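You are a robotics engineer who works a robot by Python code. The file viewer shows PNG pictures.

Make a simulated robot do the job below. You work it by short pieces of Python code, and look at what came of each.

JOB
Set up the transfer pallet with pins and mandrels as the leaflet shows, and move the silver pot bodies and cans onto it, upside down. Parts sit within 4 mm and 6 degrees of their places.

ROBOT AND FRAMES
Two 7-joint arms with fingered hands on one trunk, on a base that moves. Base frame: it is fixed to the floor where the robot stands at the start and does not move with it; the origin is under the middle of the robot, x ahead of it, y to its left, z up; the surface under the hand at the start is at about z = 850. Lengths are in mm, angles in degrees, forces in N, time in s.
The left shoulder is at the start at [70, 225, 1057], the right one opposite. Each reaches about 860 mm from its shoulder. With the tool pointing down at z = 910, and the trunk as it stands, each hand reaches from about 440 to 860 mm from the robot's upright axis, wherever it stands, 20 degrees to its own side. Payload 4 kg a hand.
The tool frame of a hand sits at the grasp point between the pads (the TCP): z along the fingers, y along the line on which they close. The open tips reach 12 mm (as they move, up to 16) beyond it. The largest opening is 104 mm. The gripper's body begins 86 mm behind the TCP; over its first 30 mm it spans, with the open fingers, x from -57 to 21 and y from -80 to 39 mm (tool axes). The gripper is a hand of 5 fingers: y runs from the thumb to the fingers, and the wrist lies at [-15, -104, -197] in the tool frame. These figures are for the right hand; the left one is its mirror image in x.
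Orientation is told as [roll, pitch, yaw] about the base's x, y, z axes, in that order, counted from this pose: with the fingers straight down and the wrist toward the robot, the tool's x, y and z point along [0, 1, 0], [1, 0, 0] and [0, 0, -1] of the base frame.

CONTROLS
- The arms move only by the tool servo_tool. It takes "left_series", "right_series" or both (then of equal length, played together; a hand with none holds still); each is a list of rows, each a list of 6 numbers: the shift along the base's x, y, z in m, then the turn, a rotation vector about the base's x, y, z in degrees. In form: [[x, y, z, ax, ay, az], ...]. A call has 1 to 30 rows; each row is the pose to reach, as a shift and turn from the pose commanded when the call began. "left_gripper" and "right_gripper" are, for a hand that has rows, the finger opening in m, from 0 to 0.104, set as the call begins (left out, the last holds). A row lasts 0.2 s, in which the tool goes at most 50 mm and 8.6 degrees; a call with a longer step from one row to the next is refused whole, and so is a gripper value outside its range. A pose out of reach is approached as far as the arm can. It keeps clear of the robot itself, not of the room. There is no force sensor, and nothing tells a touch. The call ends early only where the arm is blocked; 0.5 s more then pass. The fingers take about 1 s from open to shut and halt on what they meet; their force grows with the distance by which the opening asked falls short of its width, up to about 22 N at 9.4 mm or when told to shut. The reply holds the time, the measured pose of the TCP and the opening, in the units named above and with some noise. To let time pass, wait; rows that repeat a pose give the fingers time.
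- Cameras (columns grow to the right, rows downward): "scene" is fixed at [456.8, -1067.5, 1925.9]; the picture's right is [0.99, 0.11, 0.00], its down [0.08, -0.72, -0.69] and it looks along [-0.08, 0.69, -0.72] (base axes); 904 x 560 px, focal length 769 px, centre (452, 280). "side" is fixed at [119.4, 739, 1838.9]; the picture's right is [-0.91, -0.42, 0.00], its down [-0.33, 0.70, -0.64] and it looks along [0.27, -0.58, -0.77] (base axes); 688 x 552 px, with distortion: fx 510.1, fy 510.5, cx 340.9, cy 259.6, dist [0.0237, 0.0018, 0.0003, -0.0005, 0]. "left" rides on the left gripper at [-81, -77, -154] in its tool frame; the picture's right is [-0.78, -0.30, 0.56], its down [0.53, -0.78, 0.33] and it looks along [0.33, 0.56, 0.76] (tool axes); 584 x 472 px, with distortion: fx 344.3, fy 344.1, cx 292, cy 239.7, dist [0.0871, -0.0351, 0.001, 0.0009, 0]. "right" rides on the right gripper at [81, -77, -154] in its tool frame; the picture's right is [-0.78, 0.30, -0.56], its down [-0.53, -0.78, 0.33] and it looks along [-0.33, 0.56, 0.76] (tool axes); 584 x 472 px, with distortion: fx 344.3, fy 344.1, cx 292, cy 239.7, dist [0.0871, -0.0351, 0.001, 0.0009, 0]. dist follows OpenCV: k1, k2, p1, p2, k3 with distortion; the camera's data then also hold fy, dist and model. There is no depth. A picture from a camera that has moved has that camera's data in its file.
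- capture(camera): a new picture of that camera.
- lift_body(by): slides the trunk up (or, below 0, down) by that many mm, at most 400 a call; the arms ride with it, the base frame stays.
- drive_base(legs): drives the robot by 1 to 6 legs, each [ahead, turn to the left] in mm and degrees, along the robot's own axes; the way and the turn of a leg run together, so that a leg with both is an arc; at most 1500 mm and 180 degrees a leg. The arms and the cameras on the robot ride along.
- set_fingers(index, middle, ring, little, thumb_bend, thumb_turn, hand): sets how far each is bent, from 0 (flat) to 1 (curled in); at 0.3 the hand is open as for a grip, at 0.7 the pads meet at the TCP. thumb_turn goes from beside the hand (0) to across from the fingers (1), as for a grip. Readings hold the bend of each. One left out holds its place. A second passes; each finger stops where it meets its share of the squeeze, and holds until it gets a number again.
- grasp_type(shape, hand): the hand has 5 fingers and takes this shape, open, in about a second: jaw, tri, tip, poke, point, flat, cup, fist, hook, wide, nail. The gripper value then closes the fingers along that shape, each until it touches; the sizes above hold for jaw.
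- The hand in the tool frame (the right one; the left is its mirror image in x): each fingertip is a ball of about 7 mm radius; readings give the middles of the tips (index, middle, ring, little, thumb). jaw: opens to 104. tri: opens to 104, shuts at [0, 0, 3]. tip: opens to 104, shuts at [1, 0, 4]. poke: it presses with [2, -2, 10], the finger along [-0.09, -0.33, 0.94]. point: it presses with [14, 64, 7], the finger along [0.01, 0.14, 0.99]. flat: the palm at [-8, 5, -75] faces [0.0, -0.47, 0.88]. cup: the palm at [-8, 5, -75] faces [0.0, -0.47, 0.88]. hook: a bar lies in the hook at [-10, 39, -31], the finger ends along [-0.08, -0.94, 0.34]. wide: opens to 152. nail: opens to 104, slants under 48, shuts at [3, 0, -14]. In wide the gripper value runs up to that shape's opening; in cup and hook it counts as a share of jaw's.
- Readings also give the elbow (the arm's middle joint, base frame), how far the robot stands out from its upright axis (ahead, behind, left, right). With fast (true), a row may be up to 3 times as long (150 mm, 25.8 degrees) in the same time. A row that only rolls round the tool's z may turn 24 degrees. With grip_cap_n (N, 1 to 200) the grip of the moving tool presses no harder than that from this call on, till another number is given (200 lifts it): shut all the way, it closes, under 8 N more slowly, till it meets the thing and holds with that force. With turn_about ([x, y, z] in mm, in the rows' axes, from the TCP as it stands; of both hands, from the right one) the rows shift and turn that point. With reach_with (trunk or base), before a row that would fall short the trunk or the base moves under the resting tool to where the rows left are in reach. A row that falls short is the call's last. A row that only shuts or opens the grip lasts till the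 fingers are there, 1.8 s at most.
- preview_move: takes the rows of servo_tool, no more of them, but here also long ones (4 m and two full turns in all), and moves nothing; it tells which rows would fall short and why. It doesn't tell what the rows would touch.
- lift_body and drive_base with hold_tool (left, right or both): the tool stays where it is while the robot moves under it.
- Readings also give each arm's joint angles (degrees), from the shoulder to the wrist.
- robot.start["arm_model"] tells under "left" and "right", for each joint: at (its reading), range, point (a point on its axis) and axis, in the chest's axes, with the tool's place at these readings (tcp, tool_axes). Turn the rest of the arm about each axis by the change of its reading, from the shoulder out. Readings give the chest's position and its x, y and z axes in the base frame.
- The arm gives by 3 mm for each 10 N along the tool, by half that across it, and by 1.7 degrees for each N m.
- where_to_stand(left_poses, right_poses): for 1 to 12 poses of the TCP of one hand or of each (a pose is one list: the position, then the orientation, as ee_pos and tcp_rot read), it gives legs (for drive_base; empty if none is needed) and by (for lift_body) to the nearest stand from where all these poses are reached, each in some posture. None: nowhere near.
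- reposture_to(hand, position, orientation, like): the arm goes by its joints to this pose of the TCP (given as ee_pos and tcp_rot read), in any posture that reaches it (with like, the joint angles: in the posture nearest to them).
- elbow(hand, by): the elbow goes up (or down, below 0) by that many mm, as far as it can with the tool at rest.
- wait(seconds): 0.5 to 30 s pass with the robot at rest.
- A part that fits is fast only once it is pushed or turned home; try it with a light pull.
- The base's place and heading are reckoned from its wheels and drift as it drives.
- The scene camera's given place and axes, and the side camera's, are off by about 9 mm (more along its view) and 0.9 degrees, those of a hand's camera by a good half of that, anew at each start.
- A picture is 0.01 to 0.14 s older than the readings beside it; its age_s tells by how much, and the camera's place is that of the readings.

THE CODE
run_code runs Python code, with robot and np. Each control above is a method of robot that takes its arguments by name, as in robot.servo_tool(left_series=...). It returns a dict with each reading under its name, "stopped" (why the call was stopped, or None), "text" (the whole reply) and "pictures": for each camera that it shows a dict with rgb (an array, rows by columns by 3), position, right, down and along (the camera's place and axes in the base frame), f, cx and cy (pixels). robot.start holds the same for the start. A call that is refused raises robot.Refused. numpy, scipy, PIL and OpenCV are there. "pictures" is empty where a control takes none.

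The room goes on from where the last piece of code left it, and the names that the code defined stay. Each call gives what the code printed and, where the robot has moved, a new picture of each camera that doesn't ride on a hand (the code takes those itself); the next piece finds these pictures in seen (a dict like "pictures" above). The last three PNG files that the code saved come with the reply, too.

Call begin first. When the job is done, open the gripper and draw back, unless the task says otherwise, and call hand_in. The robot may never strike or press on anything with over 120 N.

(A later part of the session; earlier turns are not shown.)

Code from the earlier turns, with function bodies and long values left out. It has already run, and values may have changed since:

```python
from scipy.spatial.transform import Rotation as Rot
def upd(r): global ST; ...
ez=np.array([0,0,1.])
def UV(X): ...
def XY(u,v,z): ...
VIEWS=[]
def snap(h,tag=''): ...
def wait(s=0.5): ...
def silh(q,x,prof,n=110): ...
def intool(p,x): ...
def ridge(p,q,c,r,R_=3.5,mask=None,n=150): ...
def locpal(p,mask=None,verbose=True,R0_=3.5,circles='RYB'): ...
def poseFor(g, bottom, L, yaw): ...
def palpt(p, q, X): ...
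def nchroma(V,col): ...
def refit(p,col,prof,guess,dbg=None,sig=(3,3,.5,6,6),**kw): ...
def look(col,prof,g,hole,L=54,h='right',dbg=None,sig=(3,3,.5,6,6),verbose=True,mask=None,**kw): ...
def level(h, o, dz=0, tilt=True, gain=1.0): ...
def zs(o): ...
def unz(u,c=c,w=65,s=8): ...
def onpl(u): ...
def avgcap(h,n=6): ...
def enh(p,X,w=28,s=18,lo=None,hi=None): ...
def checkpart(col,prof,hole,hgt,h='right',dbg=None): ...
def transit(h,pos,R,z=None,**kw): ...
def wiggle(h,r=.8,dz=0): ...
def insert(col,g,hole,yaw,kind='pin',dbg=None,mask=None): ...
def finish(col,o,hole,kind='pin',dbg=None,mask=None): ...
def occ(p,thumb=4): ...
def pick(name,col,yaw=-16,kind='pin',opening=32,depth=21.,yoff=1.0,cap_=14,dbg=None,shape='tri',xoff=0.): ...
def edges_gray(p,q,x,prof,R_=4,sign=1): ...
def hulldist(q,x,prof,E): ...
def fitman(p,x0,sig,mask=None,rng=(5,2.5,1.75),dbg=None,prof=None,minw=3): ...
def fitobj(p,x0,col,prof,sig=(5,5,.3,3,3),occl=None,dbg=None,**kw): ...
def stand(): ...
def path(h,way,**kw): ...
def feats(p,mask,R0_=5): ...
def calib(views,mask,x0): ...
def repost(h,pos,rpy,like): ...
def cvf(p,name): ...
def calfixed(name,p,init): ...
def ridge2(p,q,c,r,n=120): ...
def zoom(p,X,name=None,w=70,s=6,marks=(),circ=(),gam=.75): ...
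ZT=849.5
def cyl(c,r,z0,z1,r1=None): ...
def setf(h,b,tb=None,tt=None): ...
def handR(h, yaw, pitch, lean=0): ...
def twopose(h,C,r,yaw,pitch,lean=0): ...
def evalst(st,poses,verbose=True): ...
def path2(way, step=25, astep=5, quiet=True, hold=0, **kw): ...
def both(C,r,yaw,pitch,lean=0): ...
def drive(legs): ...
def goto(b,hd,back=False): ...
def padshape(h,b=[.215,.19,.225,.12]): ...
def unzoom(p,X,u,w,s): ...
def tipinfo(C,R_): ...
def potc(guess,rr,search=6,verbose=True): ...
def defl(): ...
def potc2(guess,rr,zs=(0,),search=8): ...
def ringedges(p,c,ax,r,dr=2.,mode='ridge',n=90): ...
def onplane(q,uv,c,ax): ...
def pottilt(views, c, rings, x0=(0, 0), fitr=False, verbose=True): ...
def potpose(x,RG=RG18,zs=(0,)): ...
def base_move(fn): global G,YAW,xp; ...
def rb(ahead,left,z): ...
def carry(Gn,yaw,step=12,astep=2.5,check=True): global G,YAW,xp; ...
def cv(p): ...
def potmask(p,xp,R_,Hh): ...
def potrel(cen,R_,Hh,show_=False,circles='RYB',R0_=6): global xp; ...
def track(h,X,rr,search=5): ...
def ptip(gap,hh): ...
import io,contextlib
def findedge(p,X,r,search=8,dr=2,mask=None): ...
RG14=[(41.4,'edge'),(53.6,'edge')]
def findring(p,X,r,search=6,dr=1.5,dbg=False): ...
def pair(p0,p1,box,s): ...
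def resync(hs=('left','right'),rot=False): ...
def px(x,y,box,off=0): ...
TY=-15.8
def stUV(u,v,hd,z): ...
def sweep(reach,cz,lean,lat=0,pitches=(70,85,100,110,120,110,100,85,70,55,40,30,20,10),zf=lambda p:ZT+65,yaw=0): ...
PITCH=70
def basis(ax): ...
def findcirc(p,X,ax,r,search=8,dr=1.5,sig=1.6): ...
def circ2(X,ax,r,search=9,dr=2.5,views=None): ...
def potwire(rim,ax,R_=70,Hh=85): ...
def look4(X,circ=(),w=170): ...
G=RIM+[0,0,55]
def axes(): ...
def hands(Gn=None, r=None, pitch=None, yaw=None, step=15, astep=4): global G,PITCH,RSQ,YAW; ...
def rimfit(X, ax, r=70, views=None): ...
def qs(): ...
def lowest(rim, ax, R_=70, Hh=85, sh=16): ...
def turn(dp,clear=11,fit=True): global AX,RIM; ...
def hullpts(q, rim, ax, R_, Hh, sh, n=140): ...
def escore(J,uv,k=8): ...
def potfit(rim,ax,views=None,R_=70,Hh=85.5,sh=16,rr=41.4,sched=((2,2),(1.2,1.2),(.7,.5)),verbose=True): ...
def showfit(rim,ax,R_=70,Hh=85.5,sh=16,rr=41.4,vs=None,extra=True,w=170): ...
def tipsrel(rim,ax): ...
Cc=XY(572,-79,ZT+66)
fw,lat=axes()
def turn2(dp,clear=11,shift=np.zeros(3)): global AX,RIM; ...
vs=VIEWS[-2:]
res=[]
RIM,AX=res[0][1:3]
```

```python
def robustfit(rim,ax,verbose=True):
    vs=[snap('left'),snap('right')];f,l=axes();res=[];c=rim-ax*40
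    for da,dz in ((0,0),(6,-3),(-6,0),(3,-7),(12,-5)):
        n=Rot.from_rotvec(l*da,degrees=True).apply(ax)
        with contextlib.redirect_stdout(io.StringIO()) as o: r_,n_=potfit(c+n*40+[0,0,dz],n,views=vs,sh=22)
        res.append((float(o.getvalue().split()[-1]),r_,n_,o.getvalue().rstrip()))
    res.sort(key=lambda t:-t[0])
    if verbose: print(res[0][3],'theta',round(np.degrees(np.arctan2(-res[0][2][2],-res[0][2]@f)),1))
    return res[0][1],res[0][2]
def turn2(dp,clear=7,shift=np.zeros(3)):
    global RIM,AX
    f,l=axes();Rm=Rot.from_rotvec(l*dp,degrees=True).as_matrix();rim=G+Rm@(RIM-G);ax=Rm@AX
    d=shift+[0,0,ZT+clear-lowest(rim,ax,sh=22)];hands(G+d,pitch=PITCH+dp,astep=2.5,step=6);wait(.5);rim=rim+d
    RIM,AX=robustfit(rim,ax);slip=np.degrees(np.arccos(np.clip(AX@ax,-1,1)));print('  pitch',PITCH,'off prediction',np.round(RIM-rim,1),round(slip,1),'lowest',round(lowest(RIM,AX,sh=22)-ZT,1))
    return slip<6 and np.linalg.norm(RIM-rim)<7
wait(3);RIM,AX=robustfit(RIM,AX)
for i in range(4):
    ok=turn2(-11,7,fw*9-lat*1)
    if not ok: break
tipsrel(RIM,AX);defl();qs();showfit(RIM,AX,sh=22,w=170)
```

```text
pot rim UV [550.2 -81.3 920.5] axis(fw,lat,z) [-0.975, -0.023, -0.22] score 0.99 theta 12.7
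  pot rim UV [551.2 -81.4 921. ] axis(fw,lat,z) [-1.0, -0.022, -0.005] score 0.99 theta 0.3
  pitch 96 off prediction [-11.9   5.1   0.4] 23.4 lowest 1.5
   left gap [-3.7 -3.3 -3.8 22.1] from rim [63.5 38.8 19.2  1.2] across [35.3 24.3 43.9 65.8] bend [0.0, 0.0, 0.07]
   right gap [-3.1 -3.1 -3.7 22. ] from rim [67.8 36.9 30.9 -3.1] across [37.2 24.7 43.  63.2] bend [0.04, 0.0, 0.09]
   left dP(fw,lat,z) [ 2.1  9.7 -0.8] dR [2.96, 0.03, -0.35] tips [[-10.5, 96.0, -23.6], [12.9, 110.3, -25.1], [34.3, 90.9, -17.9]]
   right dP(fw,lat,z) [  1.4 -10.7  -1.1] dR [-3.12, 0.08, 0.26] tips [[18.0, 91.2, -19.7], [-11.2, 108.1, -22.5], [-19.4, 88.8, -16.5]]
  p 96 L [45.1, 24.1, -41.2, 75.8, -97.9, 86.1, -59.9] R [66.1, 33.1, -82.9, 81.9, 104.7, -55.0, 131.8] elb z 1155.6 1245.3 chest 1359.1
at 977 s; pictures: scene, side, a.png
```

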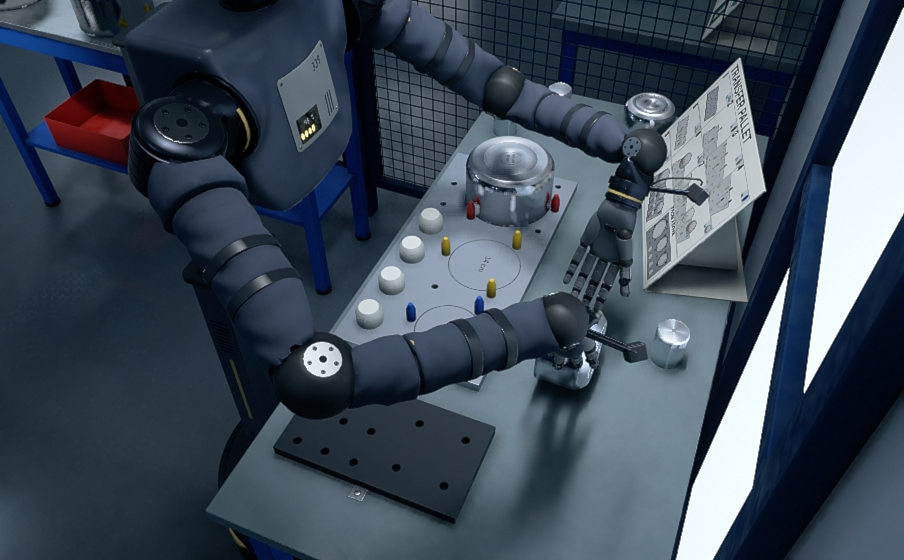

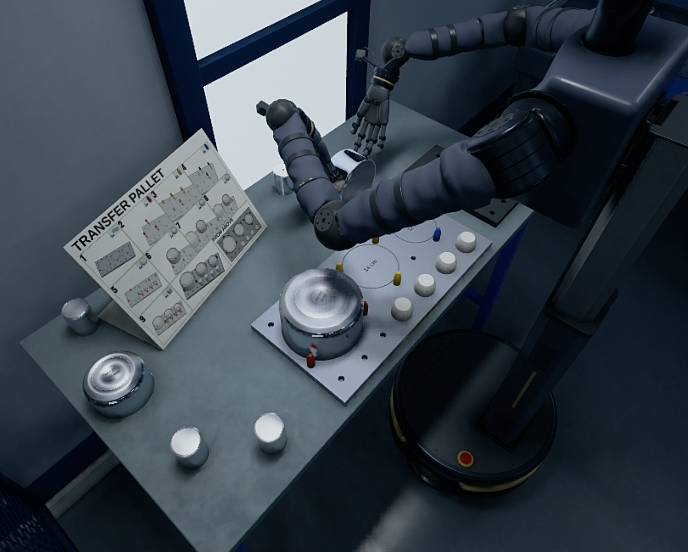

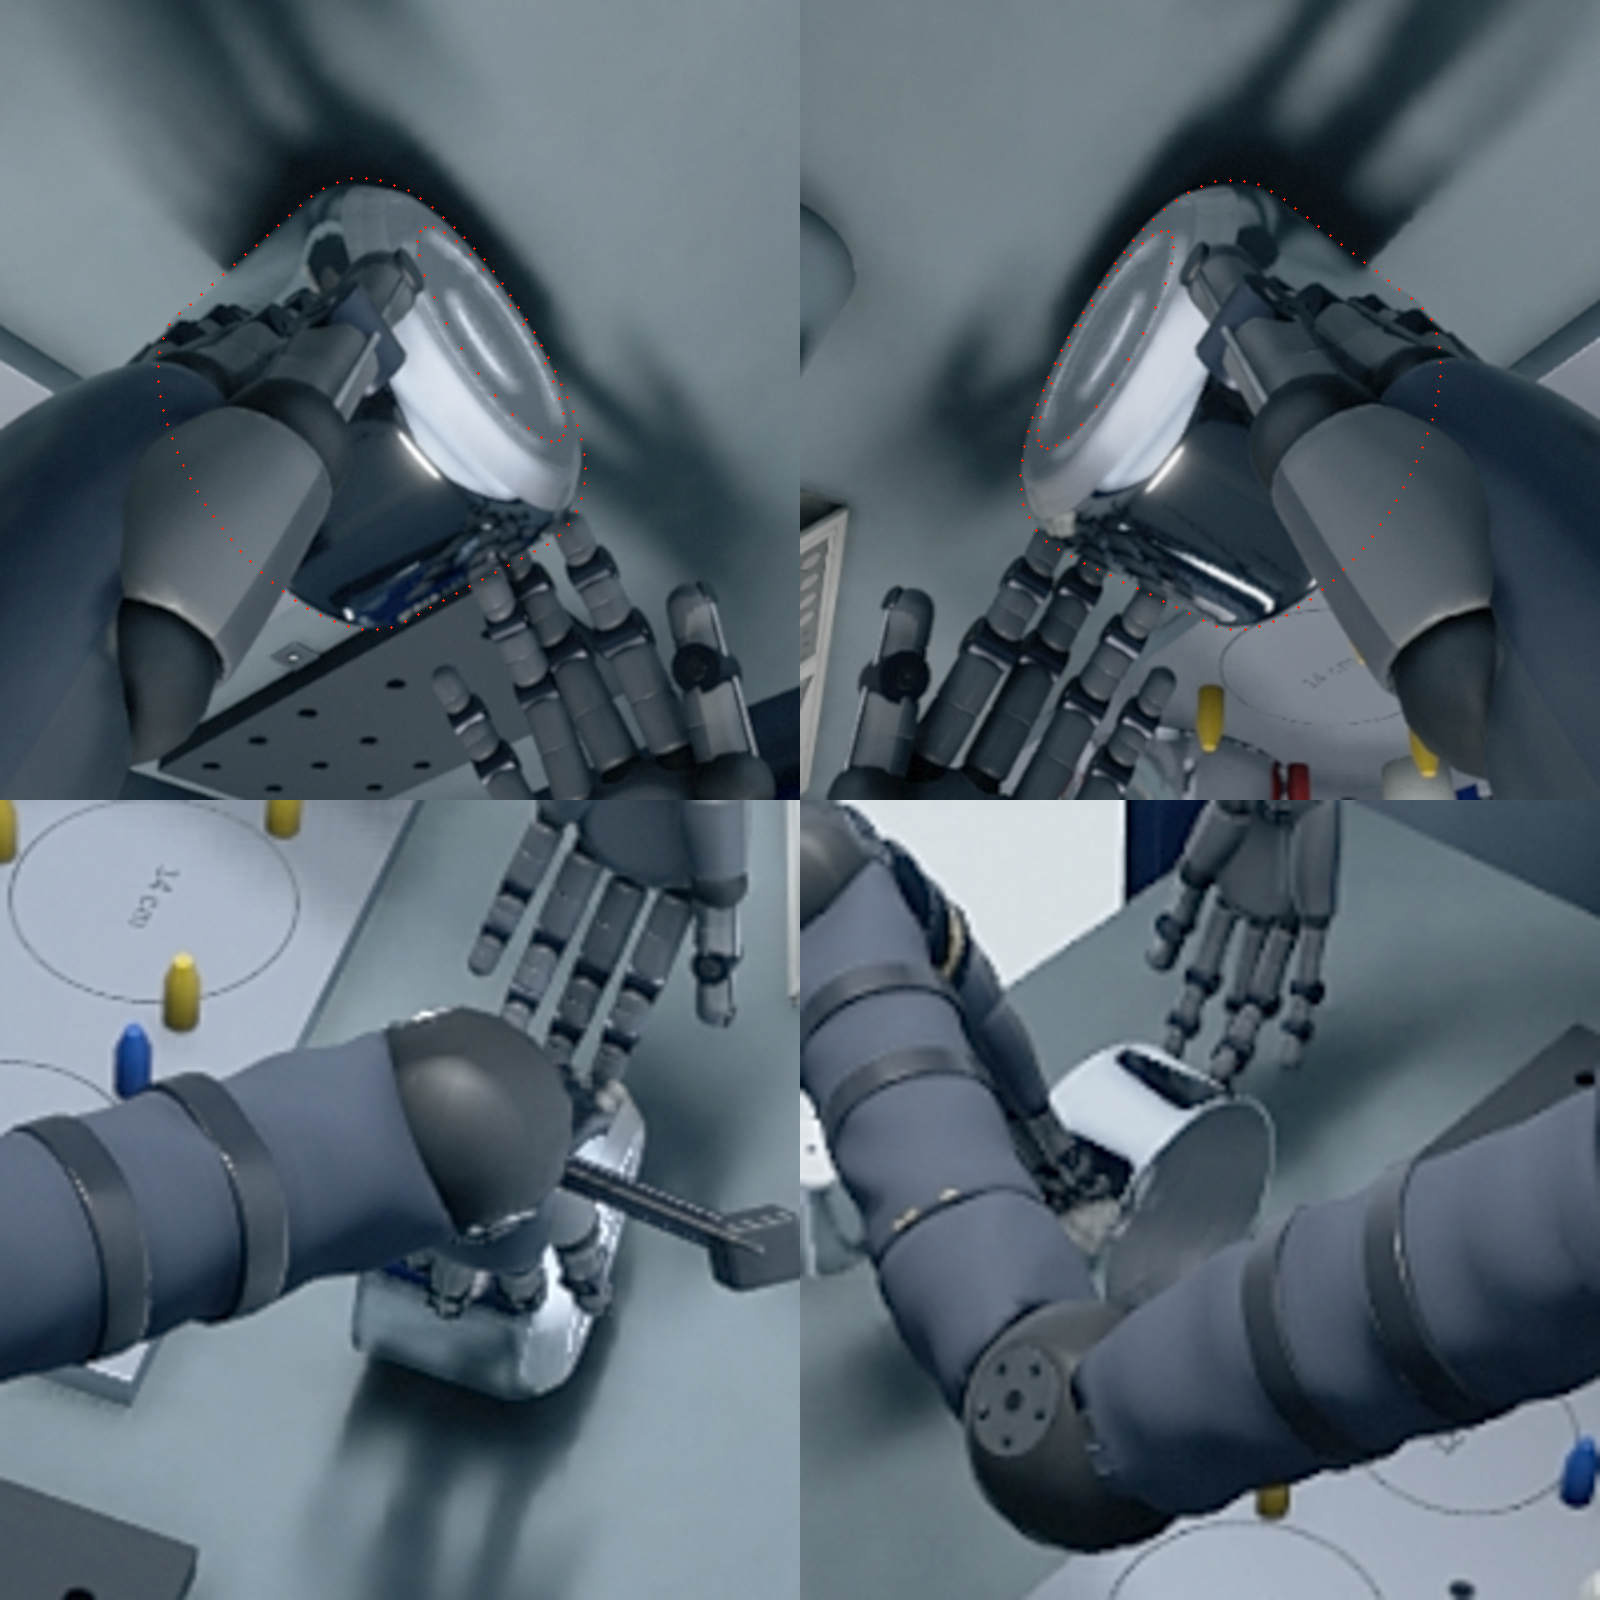

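```python
hands(r=62)
for h in ('right','left'): upd(robot.grasp_type(shape='flat',hand=h))
hands(r=90);wait(1)
base_move(lambda:robot.drive_base(legs=[[22,0]]));resync(rot=True);G=G-fw*22
hands(XY(589,-82,ZT+68),90,119,yaw=TY-2.5);fw,lat=axes();wait(.5);qs();defl()
RIM,AX=robustfit(XY(551,-81,919.5),-fw)
for h in ('left','right'): upd(robot.set_fingers(index=.04,middle=.02,ring=0,little=.08,hand=h))
Cc=RIM-AX*41;Cc[2]=ZT+70-23
hands(Cc,84);wait(.5);RIM,AX=robustfit(RIM,AX);tipsrel(RIM,AX);showfit(RIM,AX,sh=22,w=170);qs()
```

```text
stopped None (41.4, -121.2, -15.6, 1360.1) G [ 566.9 -246.1  948.8] yaw -19.3
  p 119 L [53.0, 16.5, -43.4, 41.9, -89.0, 98.5, -67.2] R [62.1, 24.3, -79.2, 52.9, 122.3, -76.6, 119.1] elb z 1176.7 1220.2 chest 1360.1
   left dP(fw,lat,z) [ 0.   0.4 -0. ] dR [-0.15, -0.02, -0.19] tips [[-11.2, 92.9, -20.3], [9.6, 106.2, -18.5], [31.8, 97.1, -24.0]]
   right dP(fw,lat,z) [-0.9 -0.2  0.6] dR [0.11, 0.1, 0.12] tips [[12.5, 95.9, -24.9], [-10.8, 105.5, -18.9], [-33.2, 96.9, -23.9]]
  pot rim UV [548.  -81.6 918.9] axis(fw,lat,z) [-1.0, -0.003, -0.007] score 0.76 theta 0.4
  pot rim UV [547.  -83.  916.5] axis(fw,lat,z) [-1.0, -0.003, -0.025] score 0.82 theta 1.4
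   left gap [10.8  9.5 13.4 19.9] from rim [65.1 40.  25.8 20.8] across [-22.6 -20.8  -4.5  28.6] bend [0.02, 0.03, 0.0]
   right gap [12.5 10.8 13.7 20.9] from rim [62.2 36.7 21.7 18.2] across [-21.7 -20.9  -2.4  31.1] bend [0.04, 0.02, 0.0]
  p 119 L [52.9, 14.3, -44.4, 37.5, -89.7, 96.6, -70.3] R [60.5, 22.1, -79.0, 49.2, 121.7, -76.4, 116.7] elb z 1177.0 1210.7 chest 1360.1
at 996 s; pictures: scene, side, a.png
```

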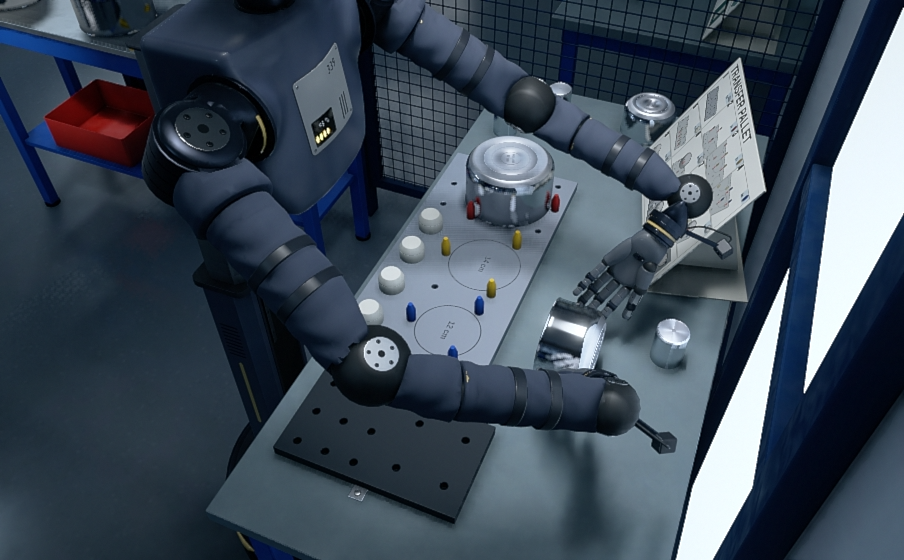

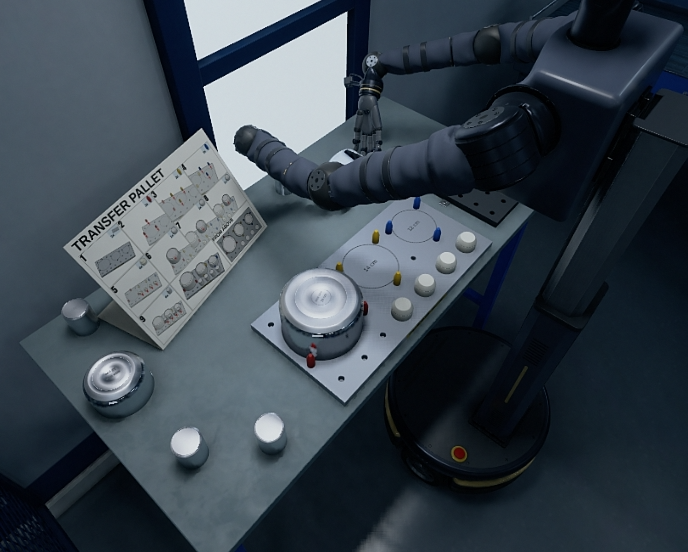

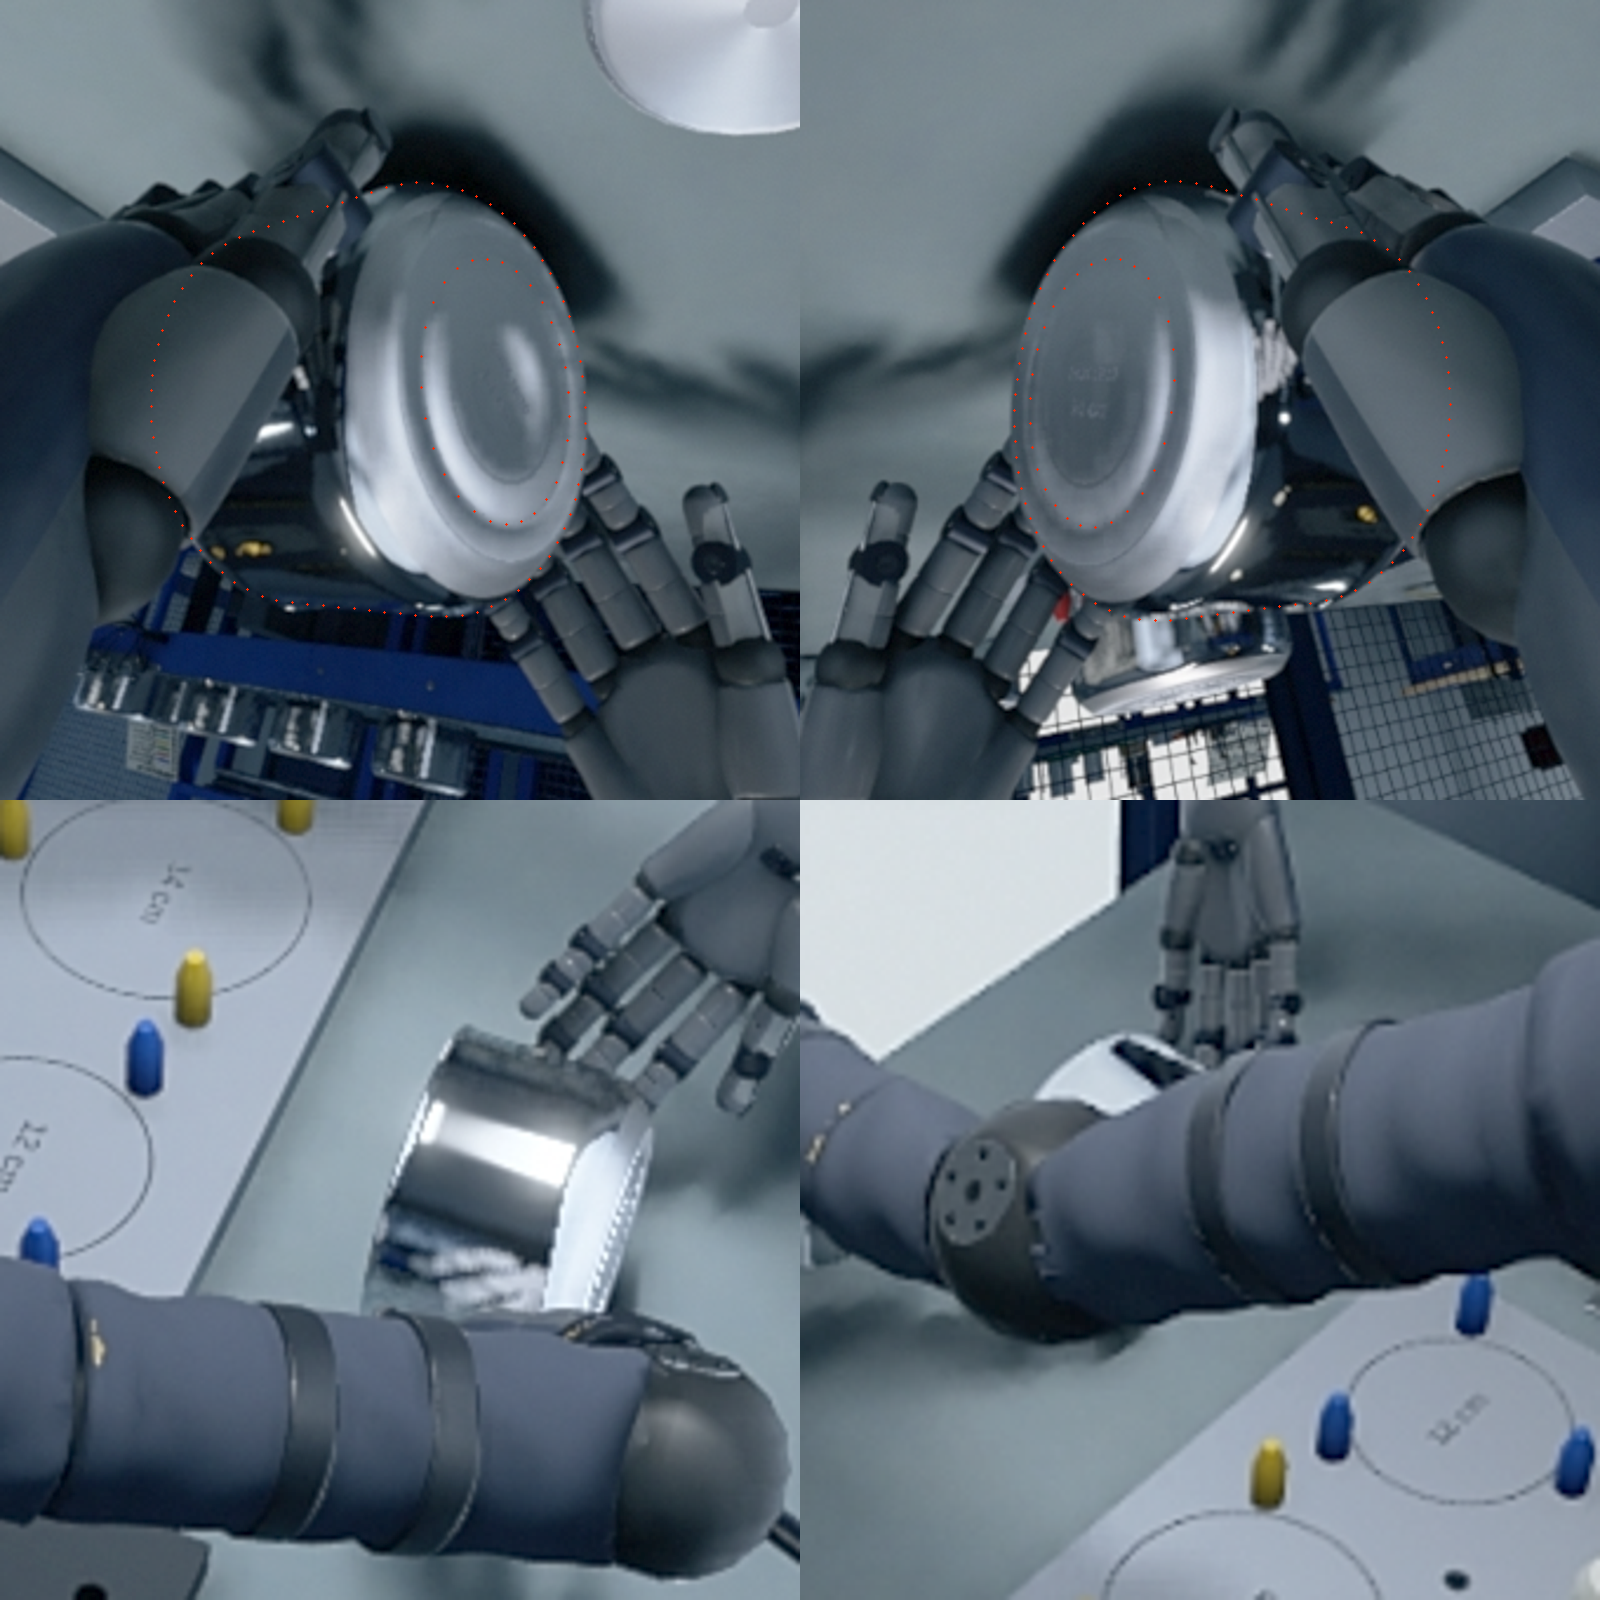

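```python
for h in ('left','right'): upd(robot.set_fingers(little=.16,hand=h))
hands(r=76);wait(.5);tipsrel(RIM,AX)
hands(r=46);wait(.5);RIM,AX=robustfit(RIM+[0,0,2],AX);tipsrel(RIM,AX);defl()
d=np.array([0,0,8.]);hands(G+d);wait(.5);RIM,AX=robustfit(RIM+d,AX)
ok=turn2(-25,10,fw*8)
tipsrel(RIM,AX);defl();qs();showfit(RIM,AX,sh=22,w=170)
```

```text
left gap [3.7 2.4 6.4 9.1] from rim [63.7 38.5 24.4 22.8] across [-21.4 -19.6  -3.3  32.2] bend [0.02, 0.03, 0.0]
   right gap [4.5 2.8 5.4 7.9] from rim [63.3 37.8 22.8 23.1] across [-22.2 -21.4  -2.9  31.7] bend [0.04, 0.02, 0.0]
  pot rim UV [548.6 -82.9 919.1] axis(fw,lat,z) [-1.0, -0.019, -0.005] score 0.78 theta 0.3
   left gap [-1.8 -2.  -2.6 -3.8] from rim [64.8 38.9 24.6 23.7] across [-26.  -25.4  -6.9  30. ] bend [0.01, 0.0, 0.0]
   right gap [-2.  -1.6 -1.2  2.2] from rim [61.7 37.9 23.  17.1] across [-24.5 -24.7  -7.3  29. ] bend [0.03, 0.01, 0.0]
   left dP(fw,lat,z) [-1.3 14.  -3.2] dR [3.27, 0.11, -2.07] tips [[-11.7, 95.3, -23.6], [11.2, 107.0, -20.1], [32.8, 98.9, -25.4]]
   right dP(fw,lat,z) [ -0.8 -15.1  -3.3] dR [-3.7, 0.02, 1.96] tips [[10.0, 93.2, -21.4], [-10.6, 104.9, -19.3], [-32.1, 98.3, -25.6]]
  pot rim UV [547.1 -81.3 927.8] axis(fw,lat,z) [-1.0, 0.016, 0.0] score 0.75 theta -0.0
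  pot rim UV [543.4 -85.7 920.5] axis(fw,lat,z) [-0.883, -0.021, -0.469] score 1.02 theta 28.0
  pitch 94 off prediction [-6.7 -2.5 -2.4] 3.7 lowest 9.2
   left gap [-4.6 -4.2 -4.8 -6. ] from rim [68.5 42.9 28.5 34.2] across [-25.6 -23.4  -5.3  28.2] bend [0.03, 0.01, 0.0]
   right gap [-5.4 -4.9 -4.9 -4.5] from rim [63.7 37.  22.5 31. ] across [-28.8 -27.4  -8.1  19.5] bend [0.0, 0.0, 0.0]
   left dP(fw,lat,z) [ 2.7 11.8 -2.7] dR [3.61, -0.04, 0.11] tips [[-4.7, 92.9, -21.1], [18.2, 104.4, -19.1], [40.1, 97.6, -23.8]]
   right dP(fw,lat,z) [  1.3 -12.6  -4. ] dR [-3.49, -0.03, 0.34] tips [[5.5, 94.7, -22.1], [-17.8, 107.6, -20.7], [-40.3, 100.3, -27.8]]
  p 94 L [40.2, 26.8, -42.8, 80.7, -99.9, 81.0, -59.8] R [64.3, 34.8, -86.6, 84.5, 102.7, -49.9, 129.5] elb z 1140.0 1238.6 chest 1361.4
at 1007 s; pictures: scene, side, a.png
```

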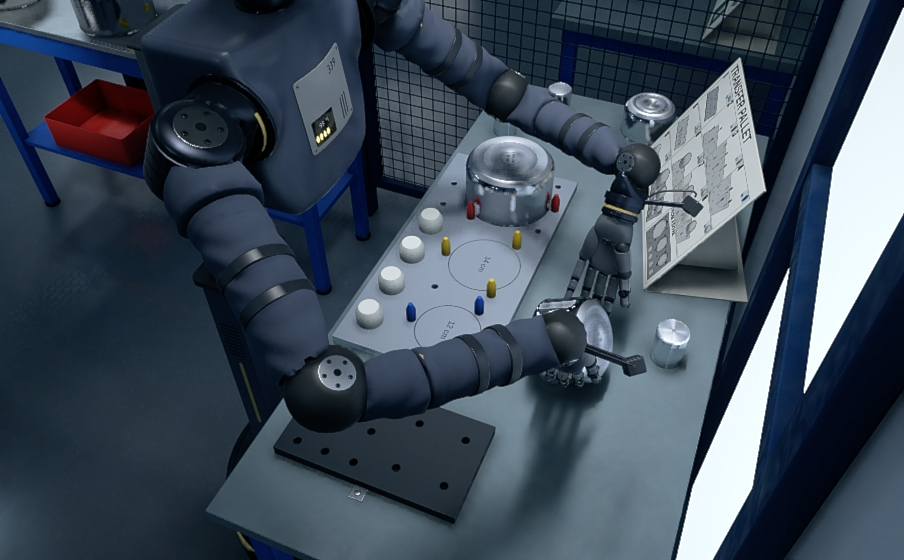

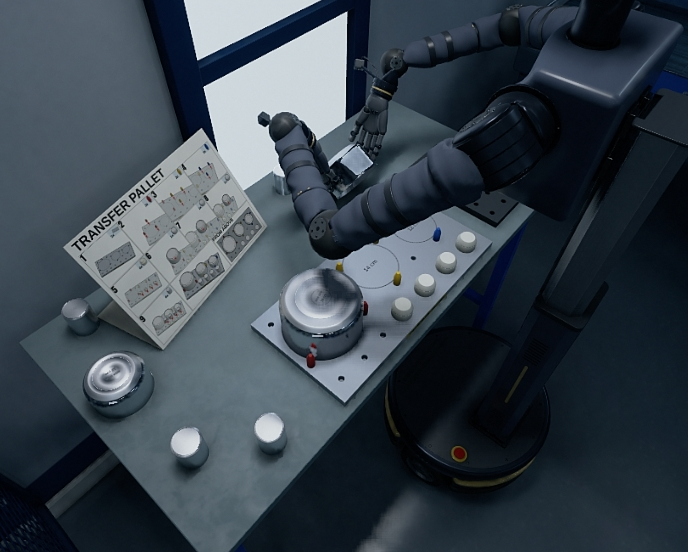

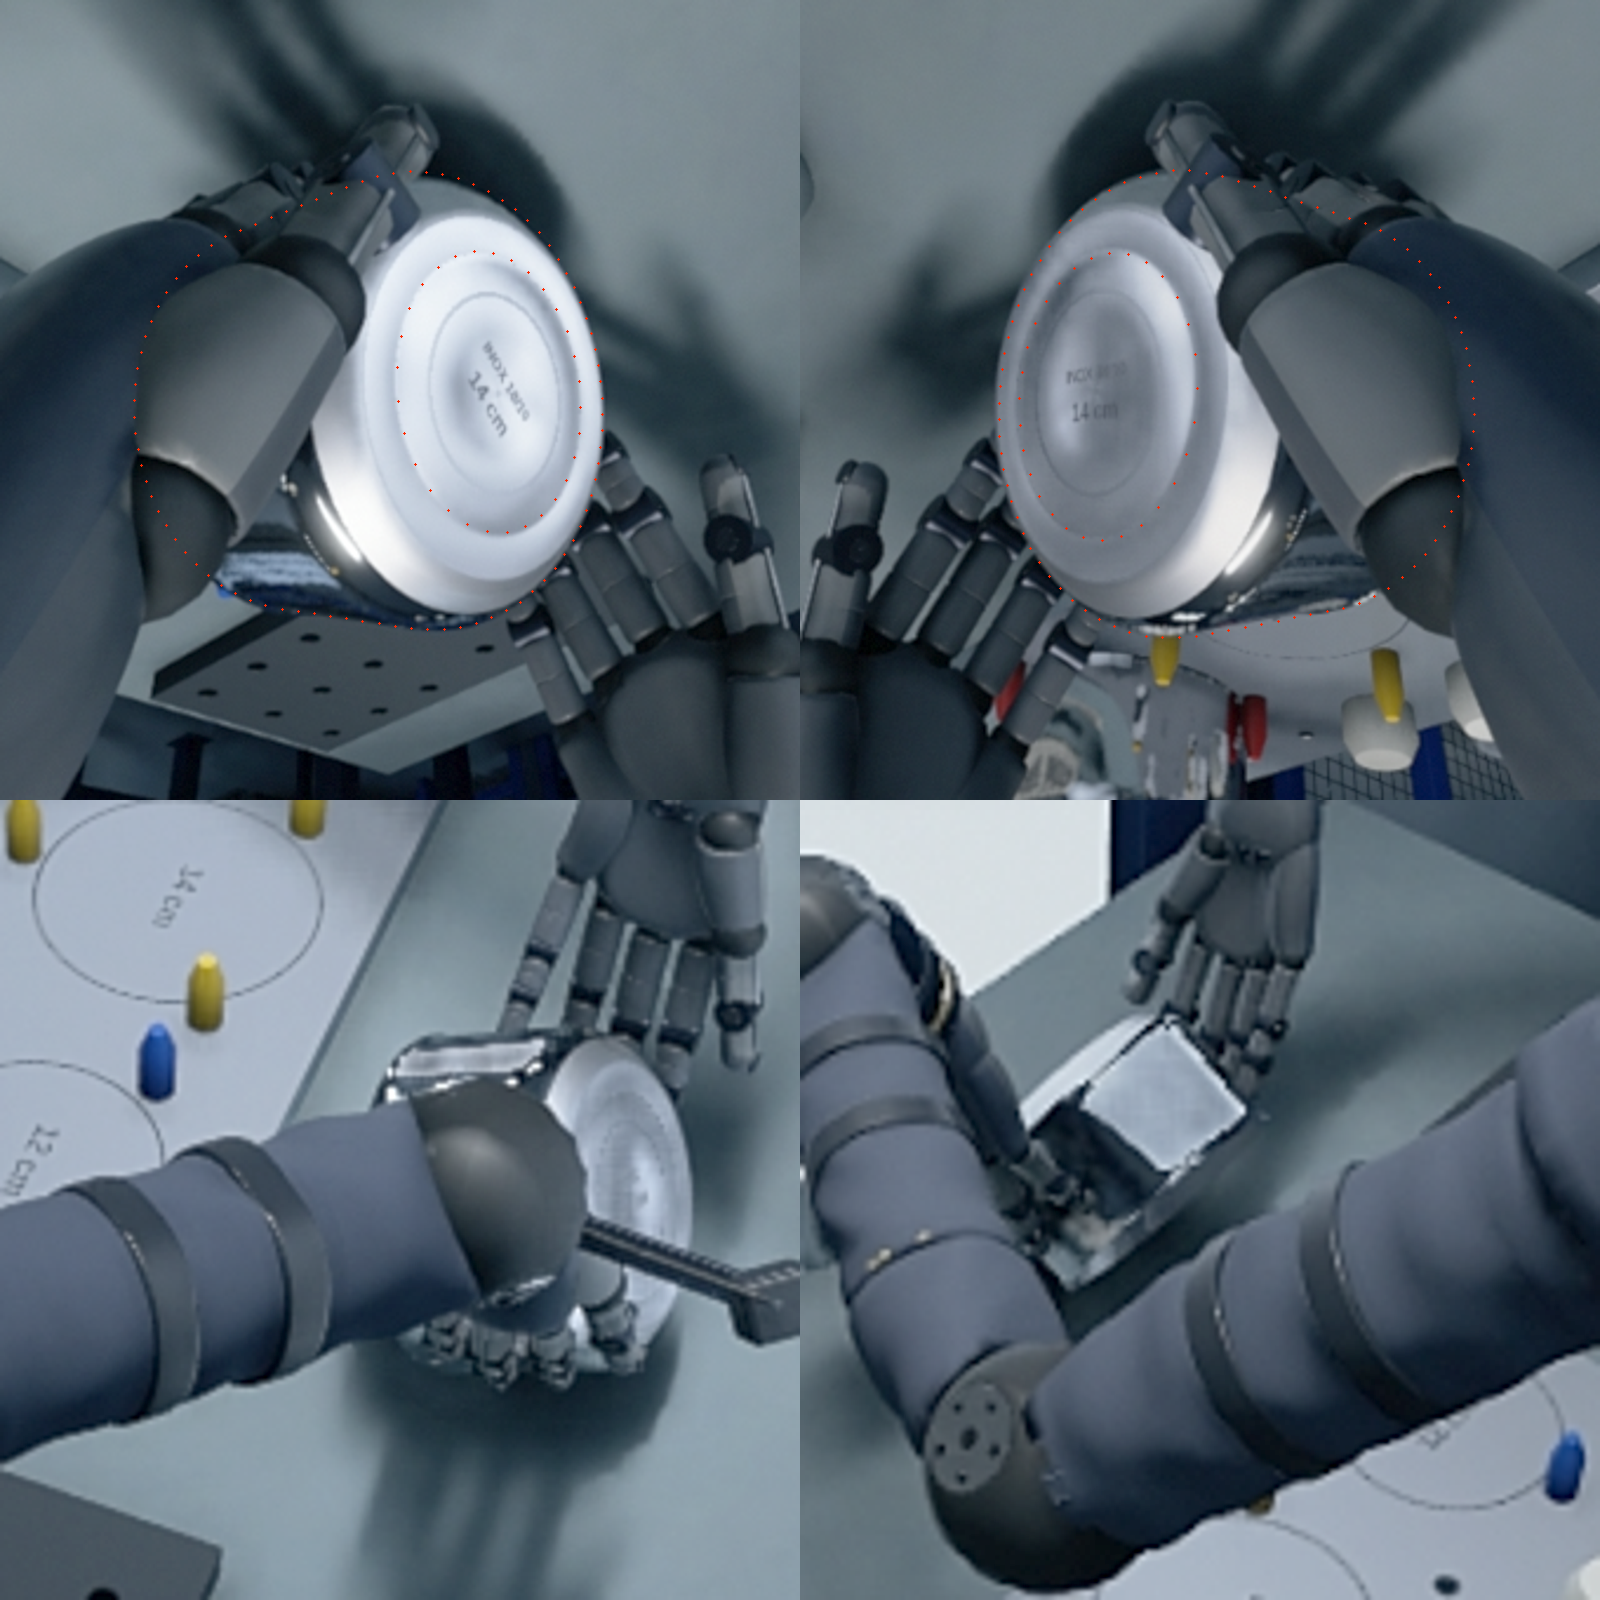

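```python
for i in range(2):
    ok=turn2(-21,10,fw*18)
    if not ok: break
tipsrel(RIM,AX);defl();qs();print(UV(G));showfit(RIM,AX,sh=22,w=170)
```

```text
pot rim UV [566.2 -86.9 900.3] axis(fw,lat,z) [-0.66, -0.09, -0.746] score 0.83 theta 48.5
  pitch 73 off prediction [ 1.5 -0.7 -5.2] 4.0 lowest 4.1
  pot rim UV [613.3 -87.8 869.6] axis(fw,lat,z) [0.077, 0.036, -0.996] score 0.93 theta 94.4
  pitch 52 off prediction [ 16.9  -4.4 -15.1] 25.9 lowest 14.1
   left gap [-2.6 -5.4 -4.3 -3.2] from rim [69.1 51.6 44.1 58.2] across [-35.7 -29.   -5.2  32.5] bend [0.03, 0.01, 0.0]
   right gap [-8.6 -5.  -4.6 -2.4] from rim [71.1 50.  43.5 58.5] across [-35.6 -29.8  -6.3  19.6] bend [0.03, 0.0, 0.0]
   left dP(fw,lat,z) [ 2.1  9.3 -2.7] dR [2.73, 0.54, 1.07] tips [[-11.0, 93.0, -19.3], [4.1, 103.9, -17.5], [28.2, 98.7, -25.8]]
   right dP(fw,lat,z) [  4.5 -11.2  -2.6] dR [-2.87, -0.45, -1.38] tips [[6.0, 93.4, -20.2], [-10.9, 108.9, -23.0], [-34.2, 102.9, -30.7]]
  p 52 L [18.6, 35.6, -39.6, 104.3, -122.8, 45.7, -73.5] R [41.4, 41.7, -75.1, 106.3, 32.3, -31.0, 151.9] elb z 1102.2 1168.5 chest 1358.9
[633.  -85.2 924. ]
at 1017 s; pictures: scene, side, a.png
```

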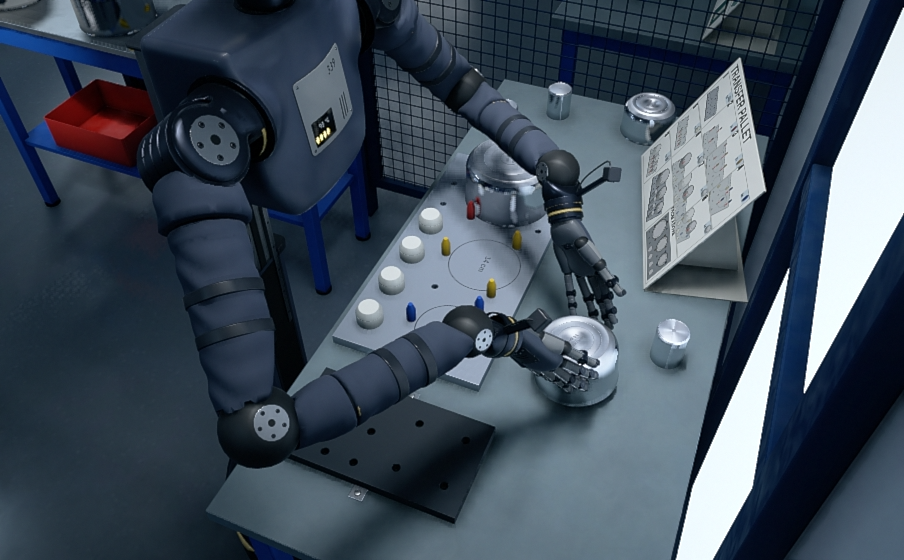

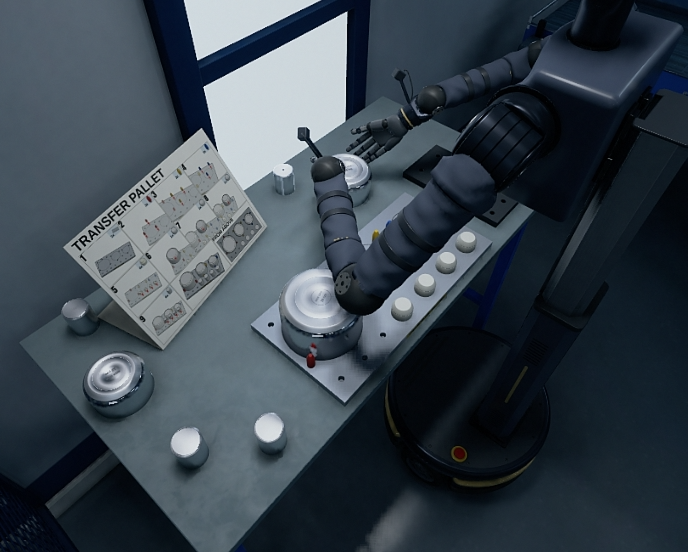

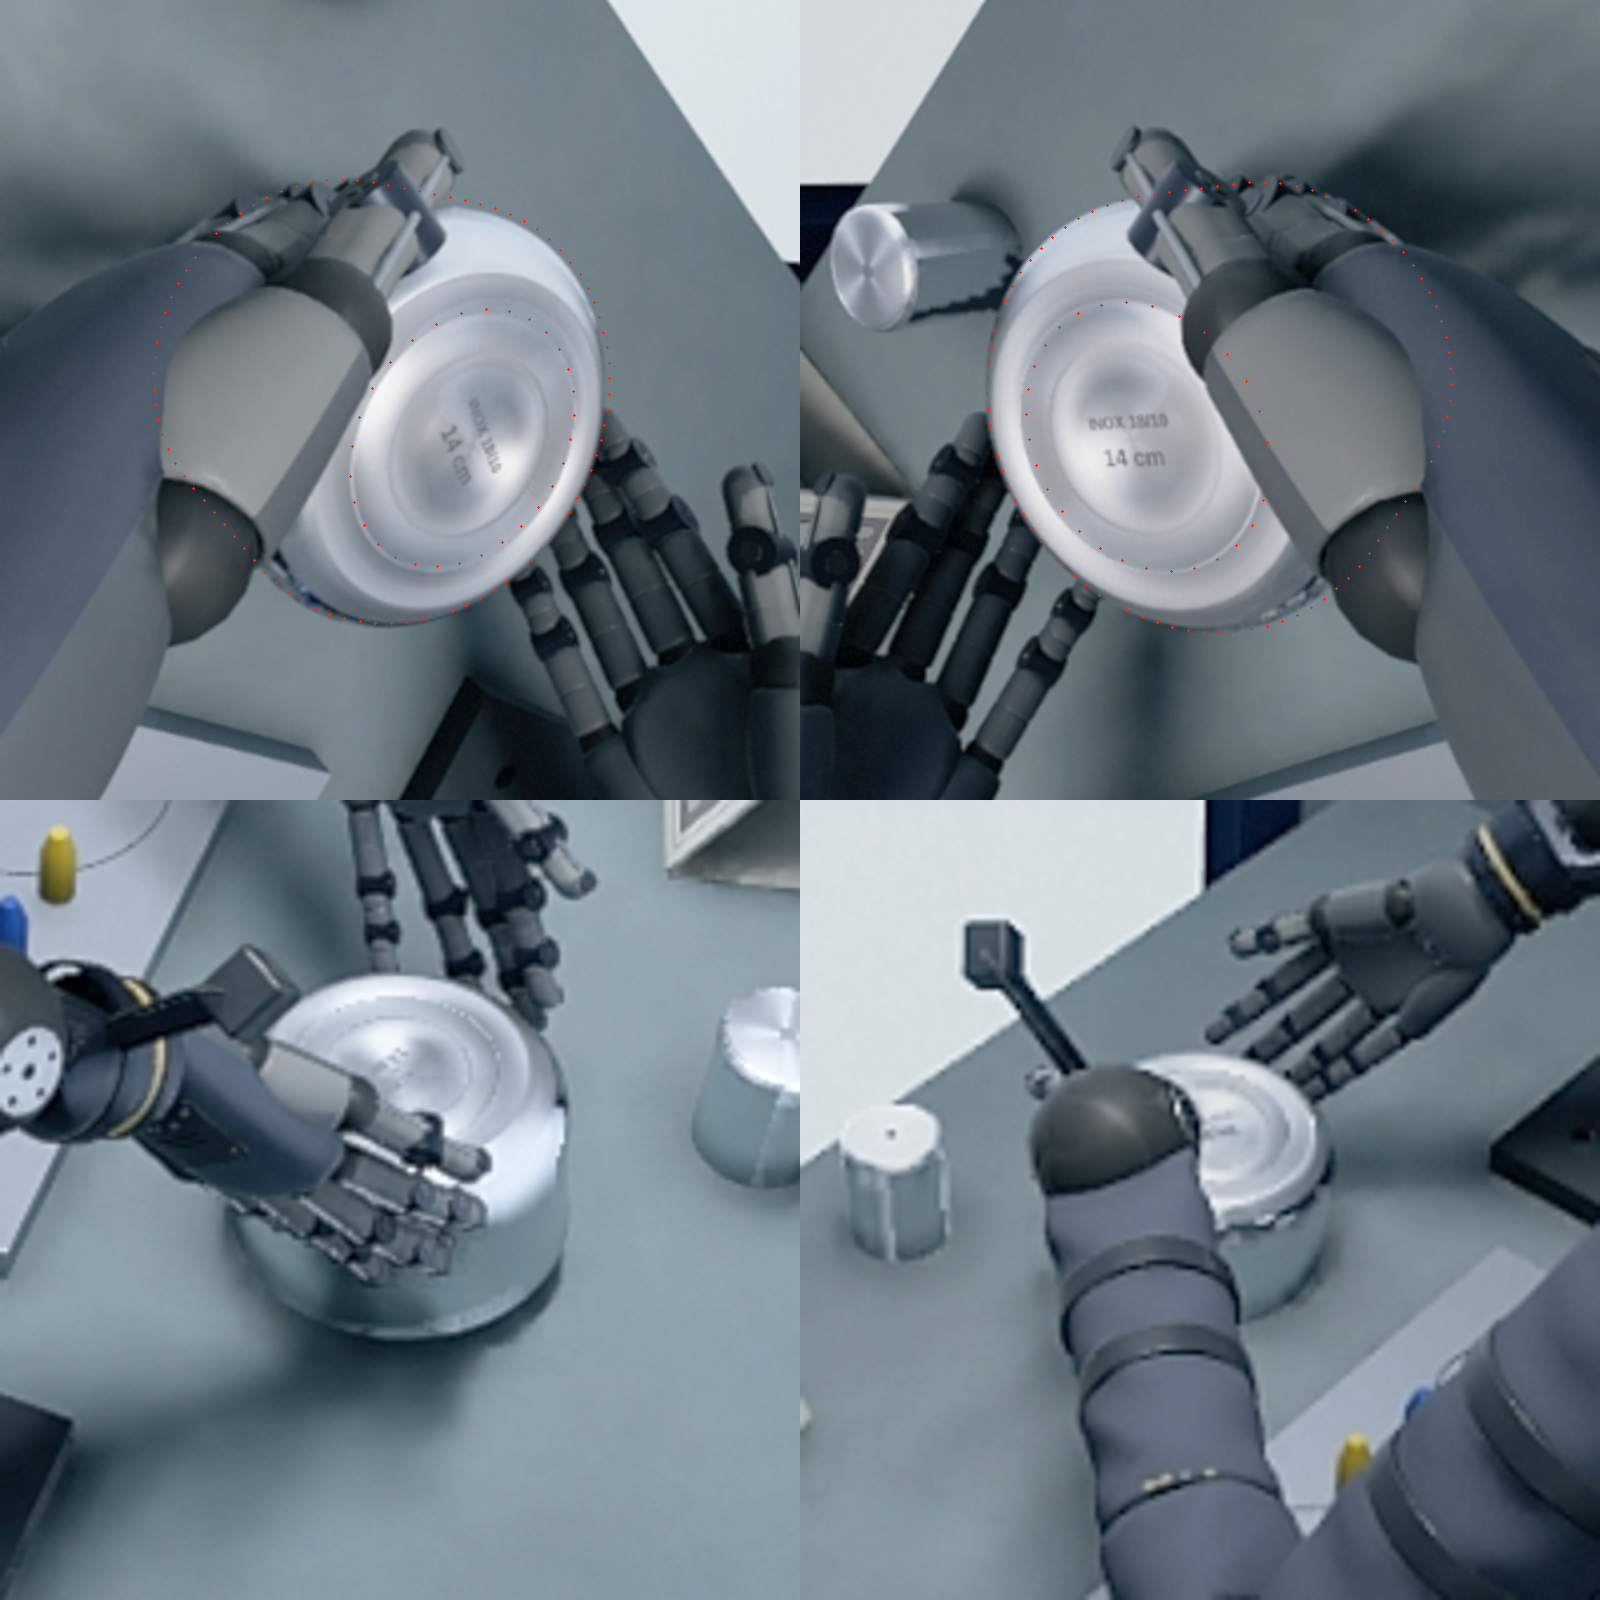

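```python
hands(G-[0,0,23],pitch=54,step=6);wait(.5)
hands(G-[0,0,2],r=62);wait(.5)
for h in ('left','right'): upd(robot.grasp_type(shape='flat',hand=h))
hands(r=90);wait(.5)
hands(G+[0,0,45]-fw*15,95,70);wait(.5);defl();qs()
xp=potpose(np.r_[XY(610,-87,935),0,0],RG14);print(UV(xp[:3]))
RIM=xp[:3]*[1,1,0]+[0,0,ZT];AX=-ez;showfit(RIM,AX,sh=22,w=170)
```

```text
left dP(fw,lat,z) [-0.6 -0.7  0.3] dR [0.17, 0.07, -0.08] tips [[-11.0, 93.0, -19.9], [10.3, 105.5, -19.5], [32.1, 96.9, -22.3]]
   right dP(fw,lat,z) [-1.   0.4  1.8] dR [0.07, -0.1, -0.09] tips [[11.6, 95.8, -24.7], [-10.8, 106.1, -19.1], [-32.6, 97.5, -23.7]]
  p 70 L [28.4, 39.5, -38.3, 99.3, -102.2, 61.6, -71.0] R [62.3, 48.6, -89.8, 104.3, 79.3, -29.0, 134.9] elb z 1136.4 1250.8 chest 1360.5
  pot top [ 557.3 -245.5  940.9] px [287.6 241.8] [291.  247.7] r 44.55 40.6 score 0.5 0.4 res [ 1.2 -1.6]
  top [ 557.3 -244.9  940. ] tilt fw,lat 0.21 1.53 radii [41.44, 53.16] [[41, 25], [46, 26]]
[602.9 -83.9 940. ]
at 1030 s; pictures: scene, side, a.png
```

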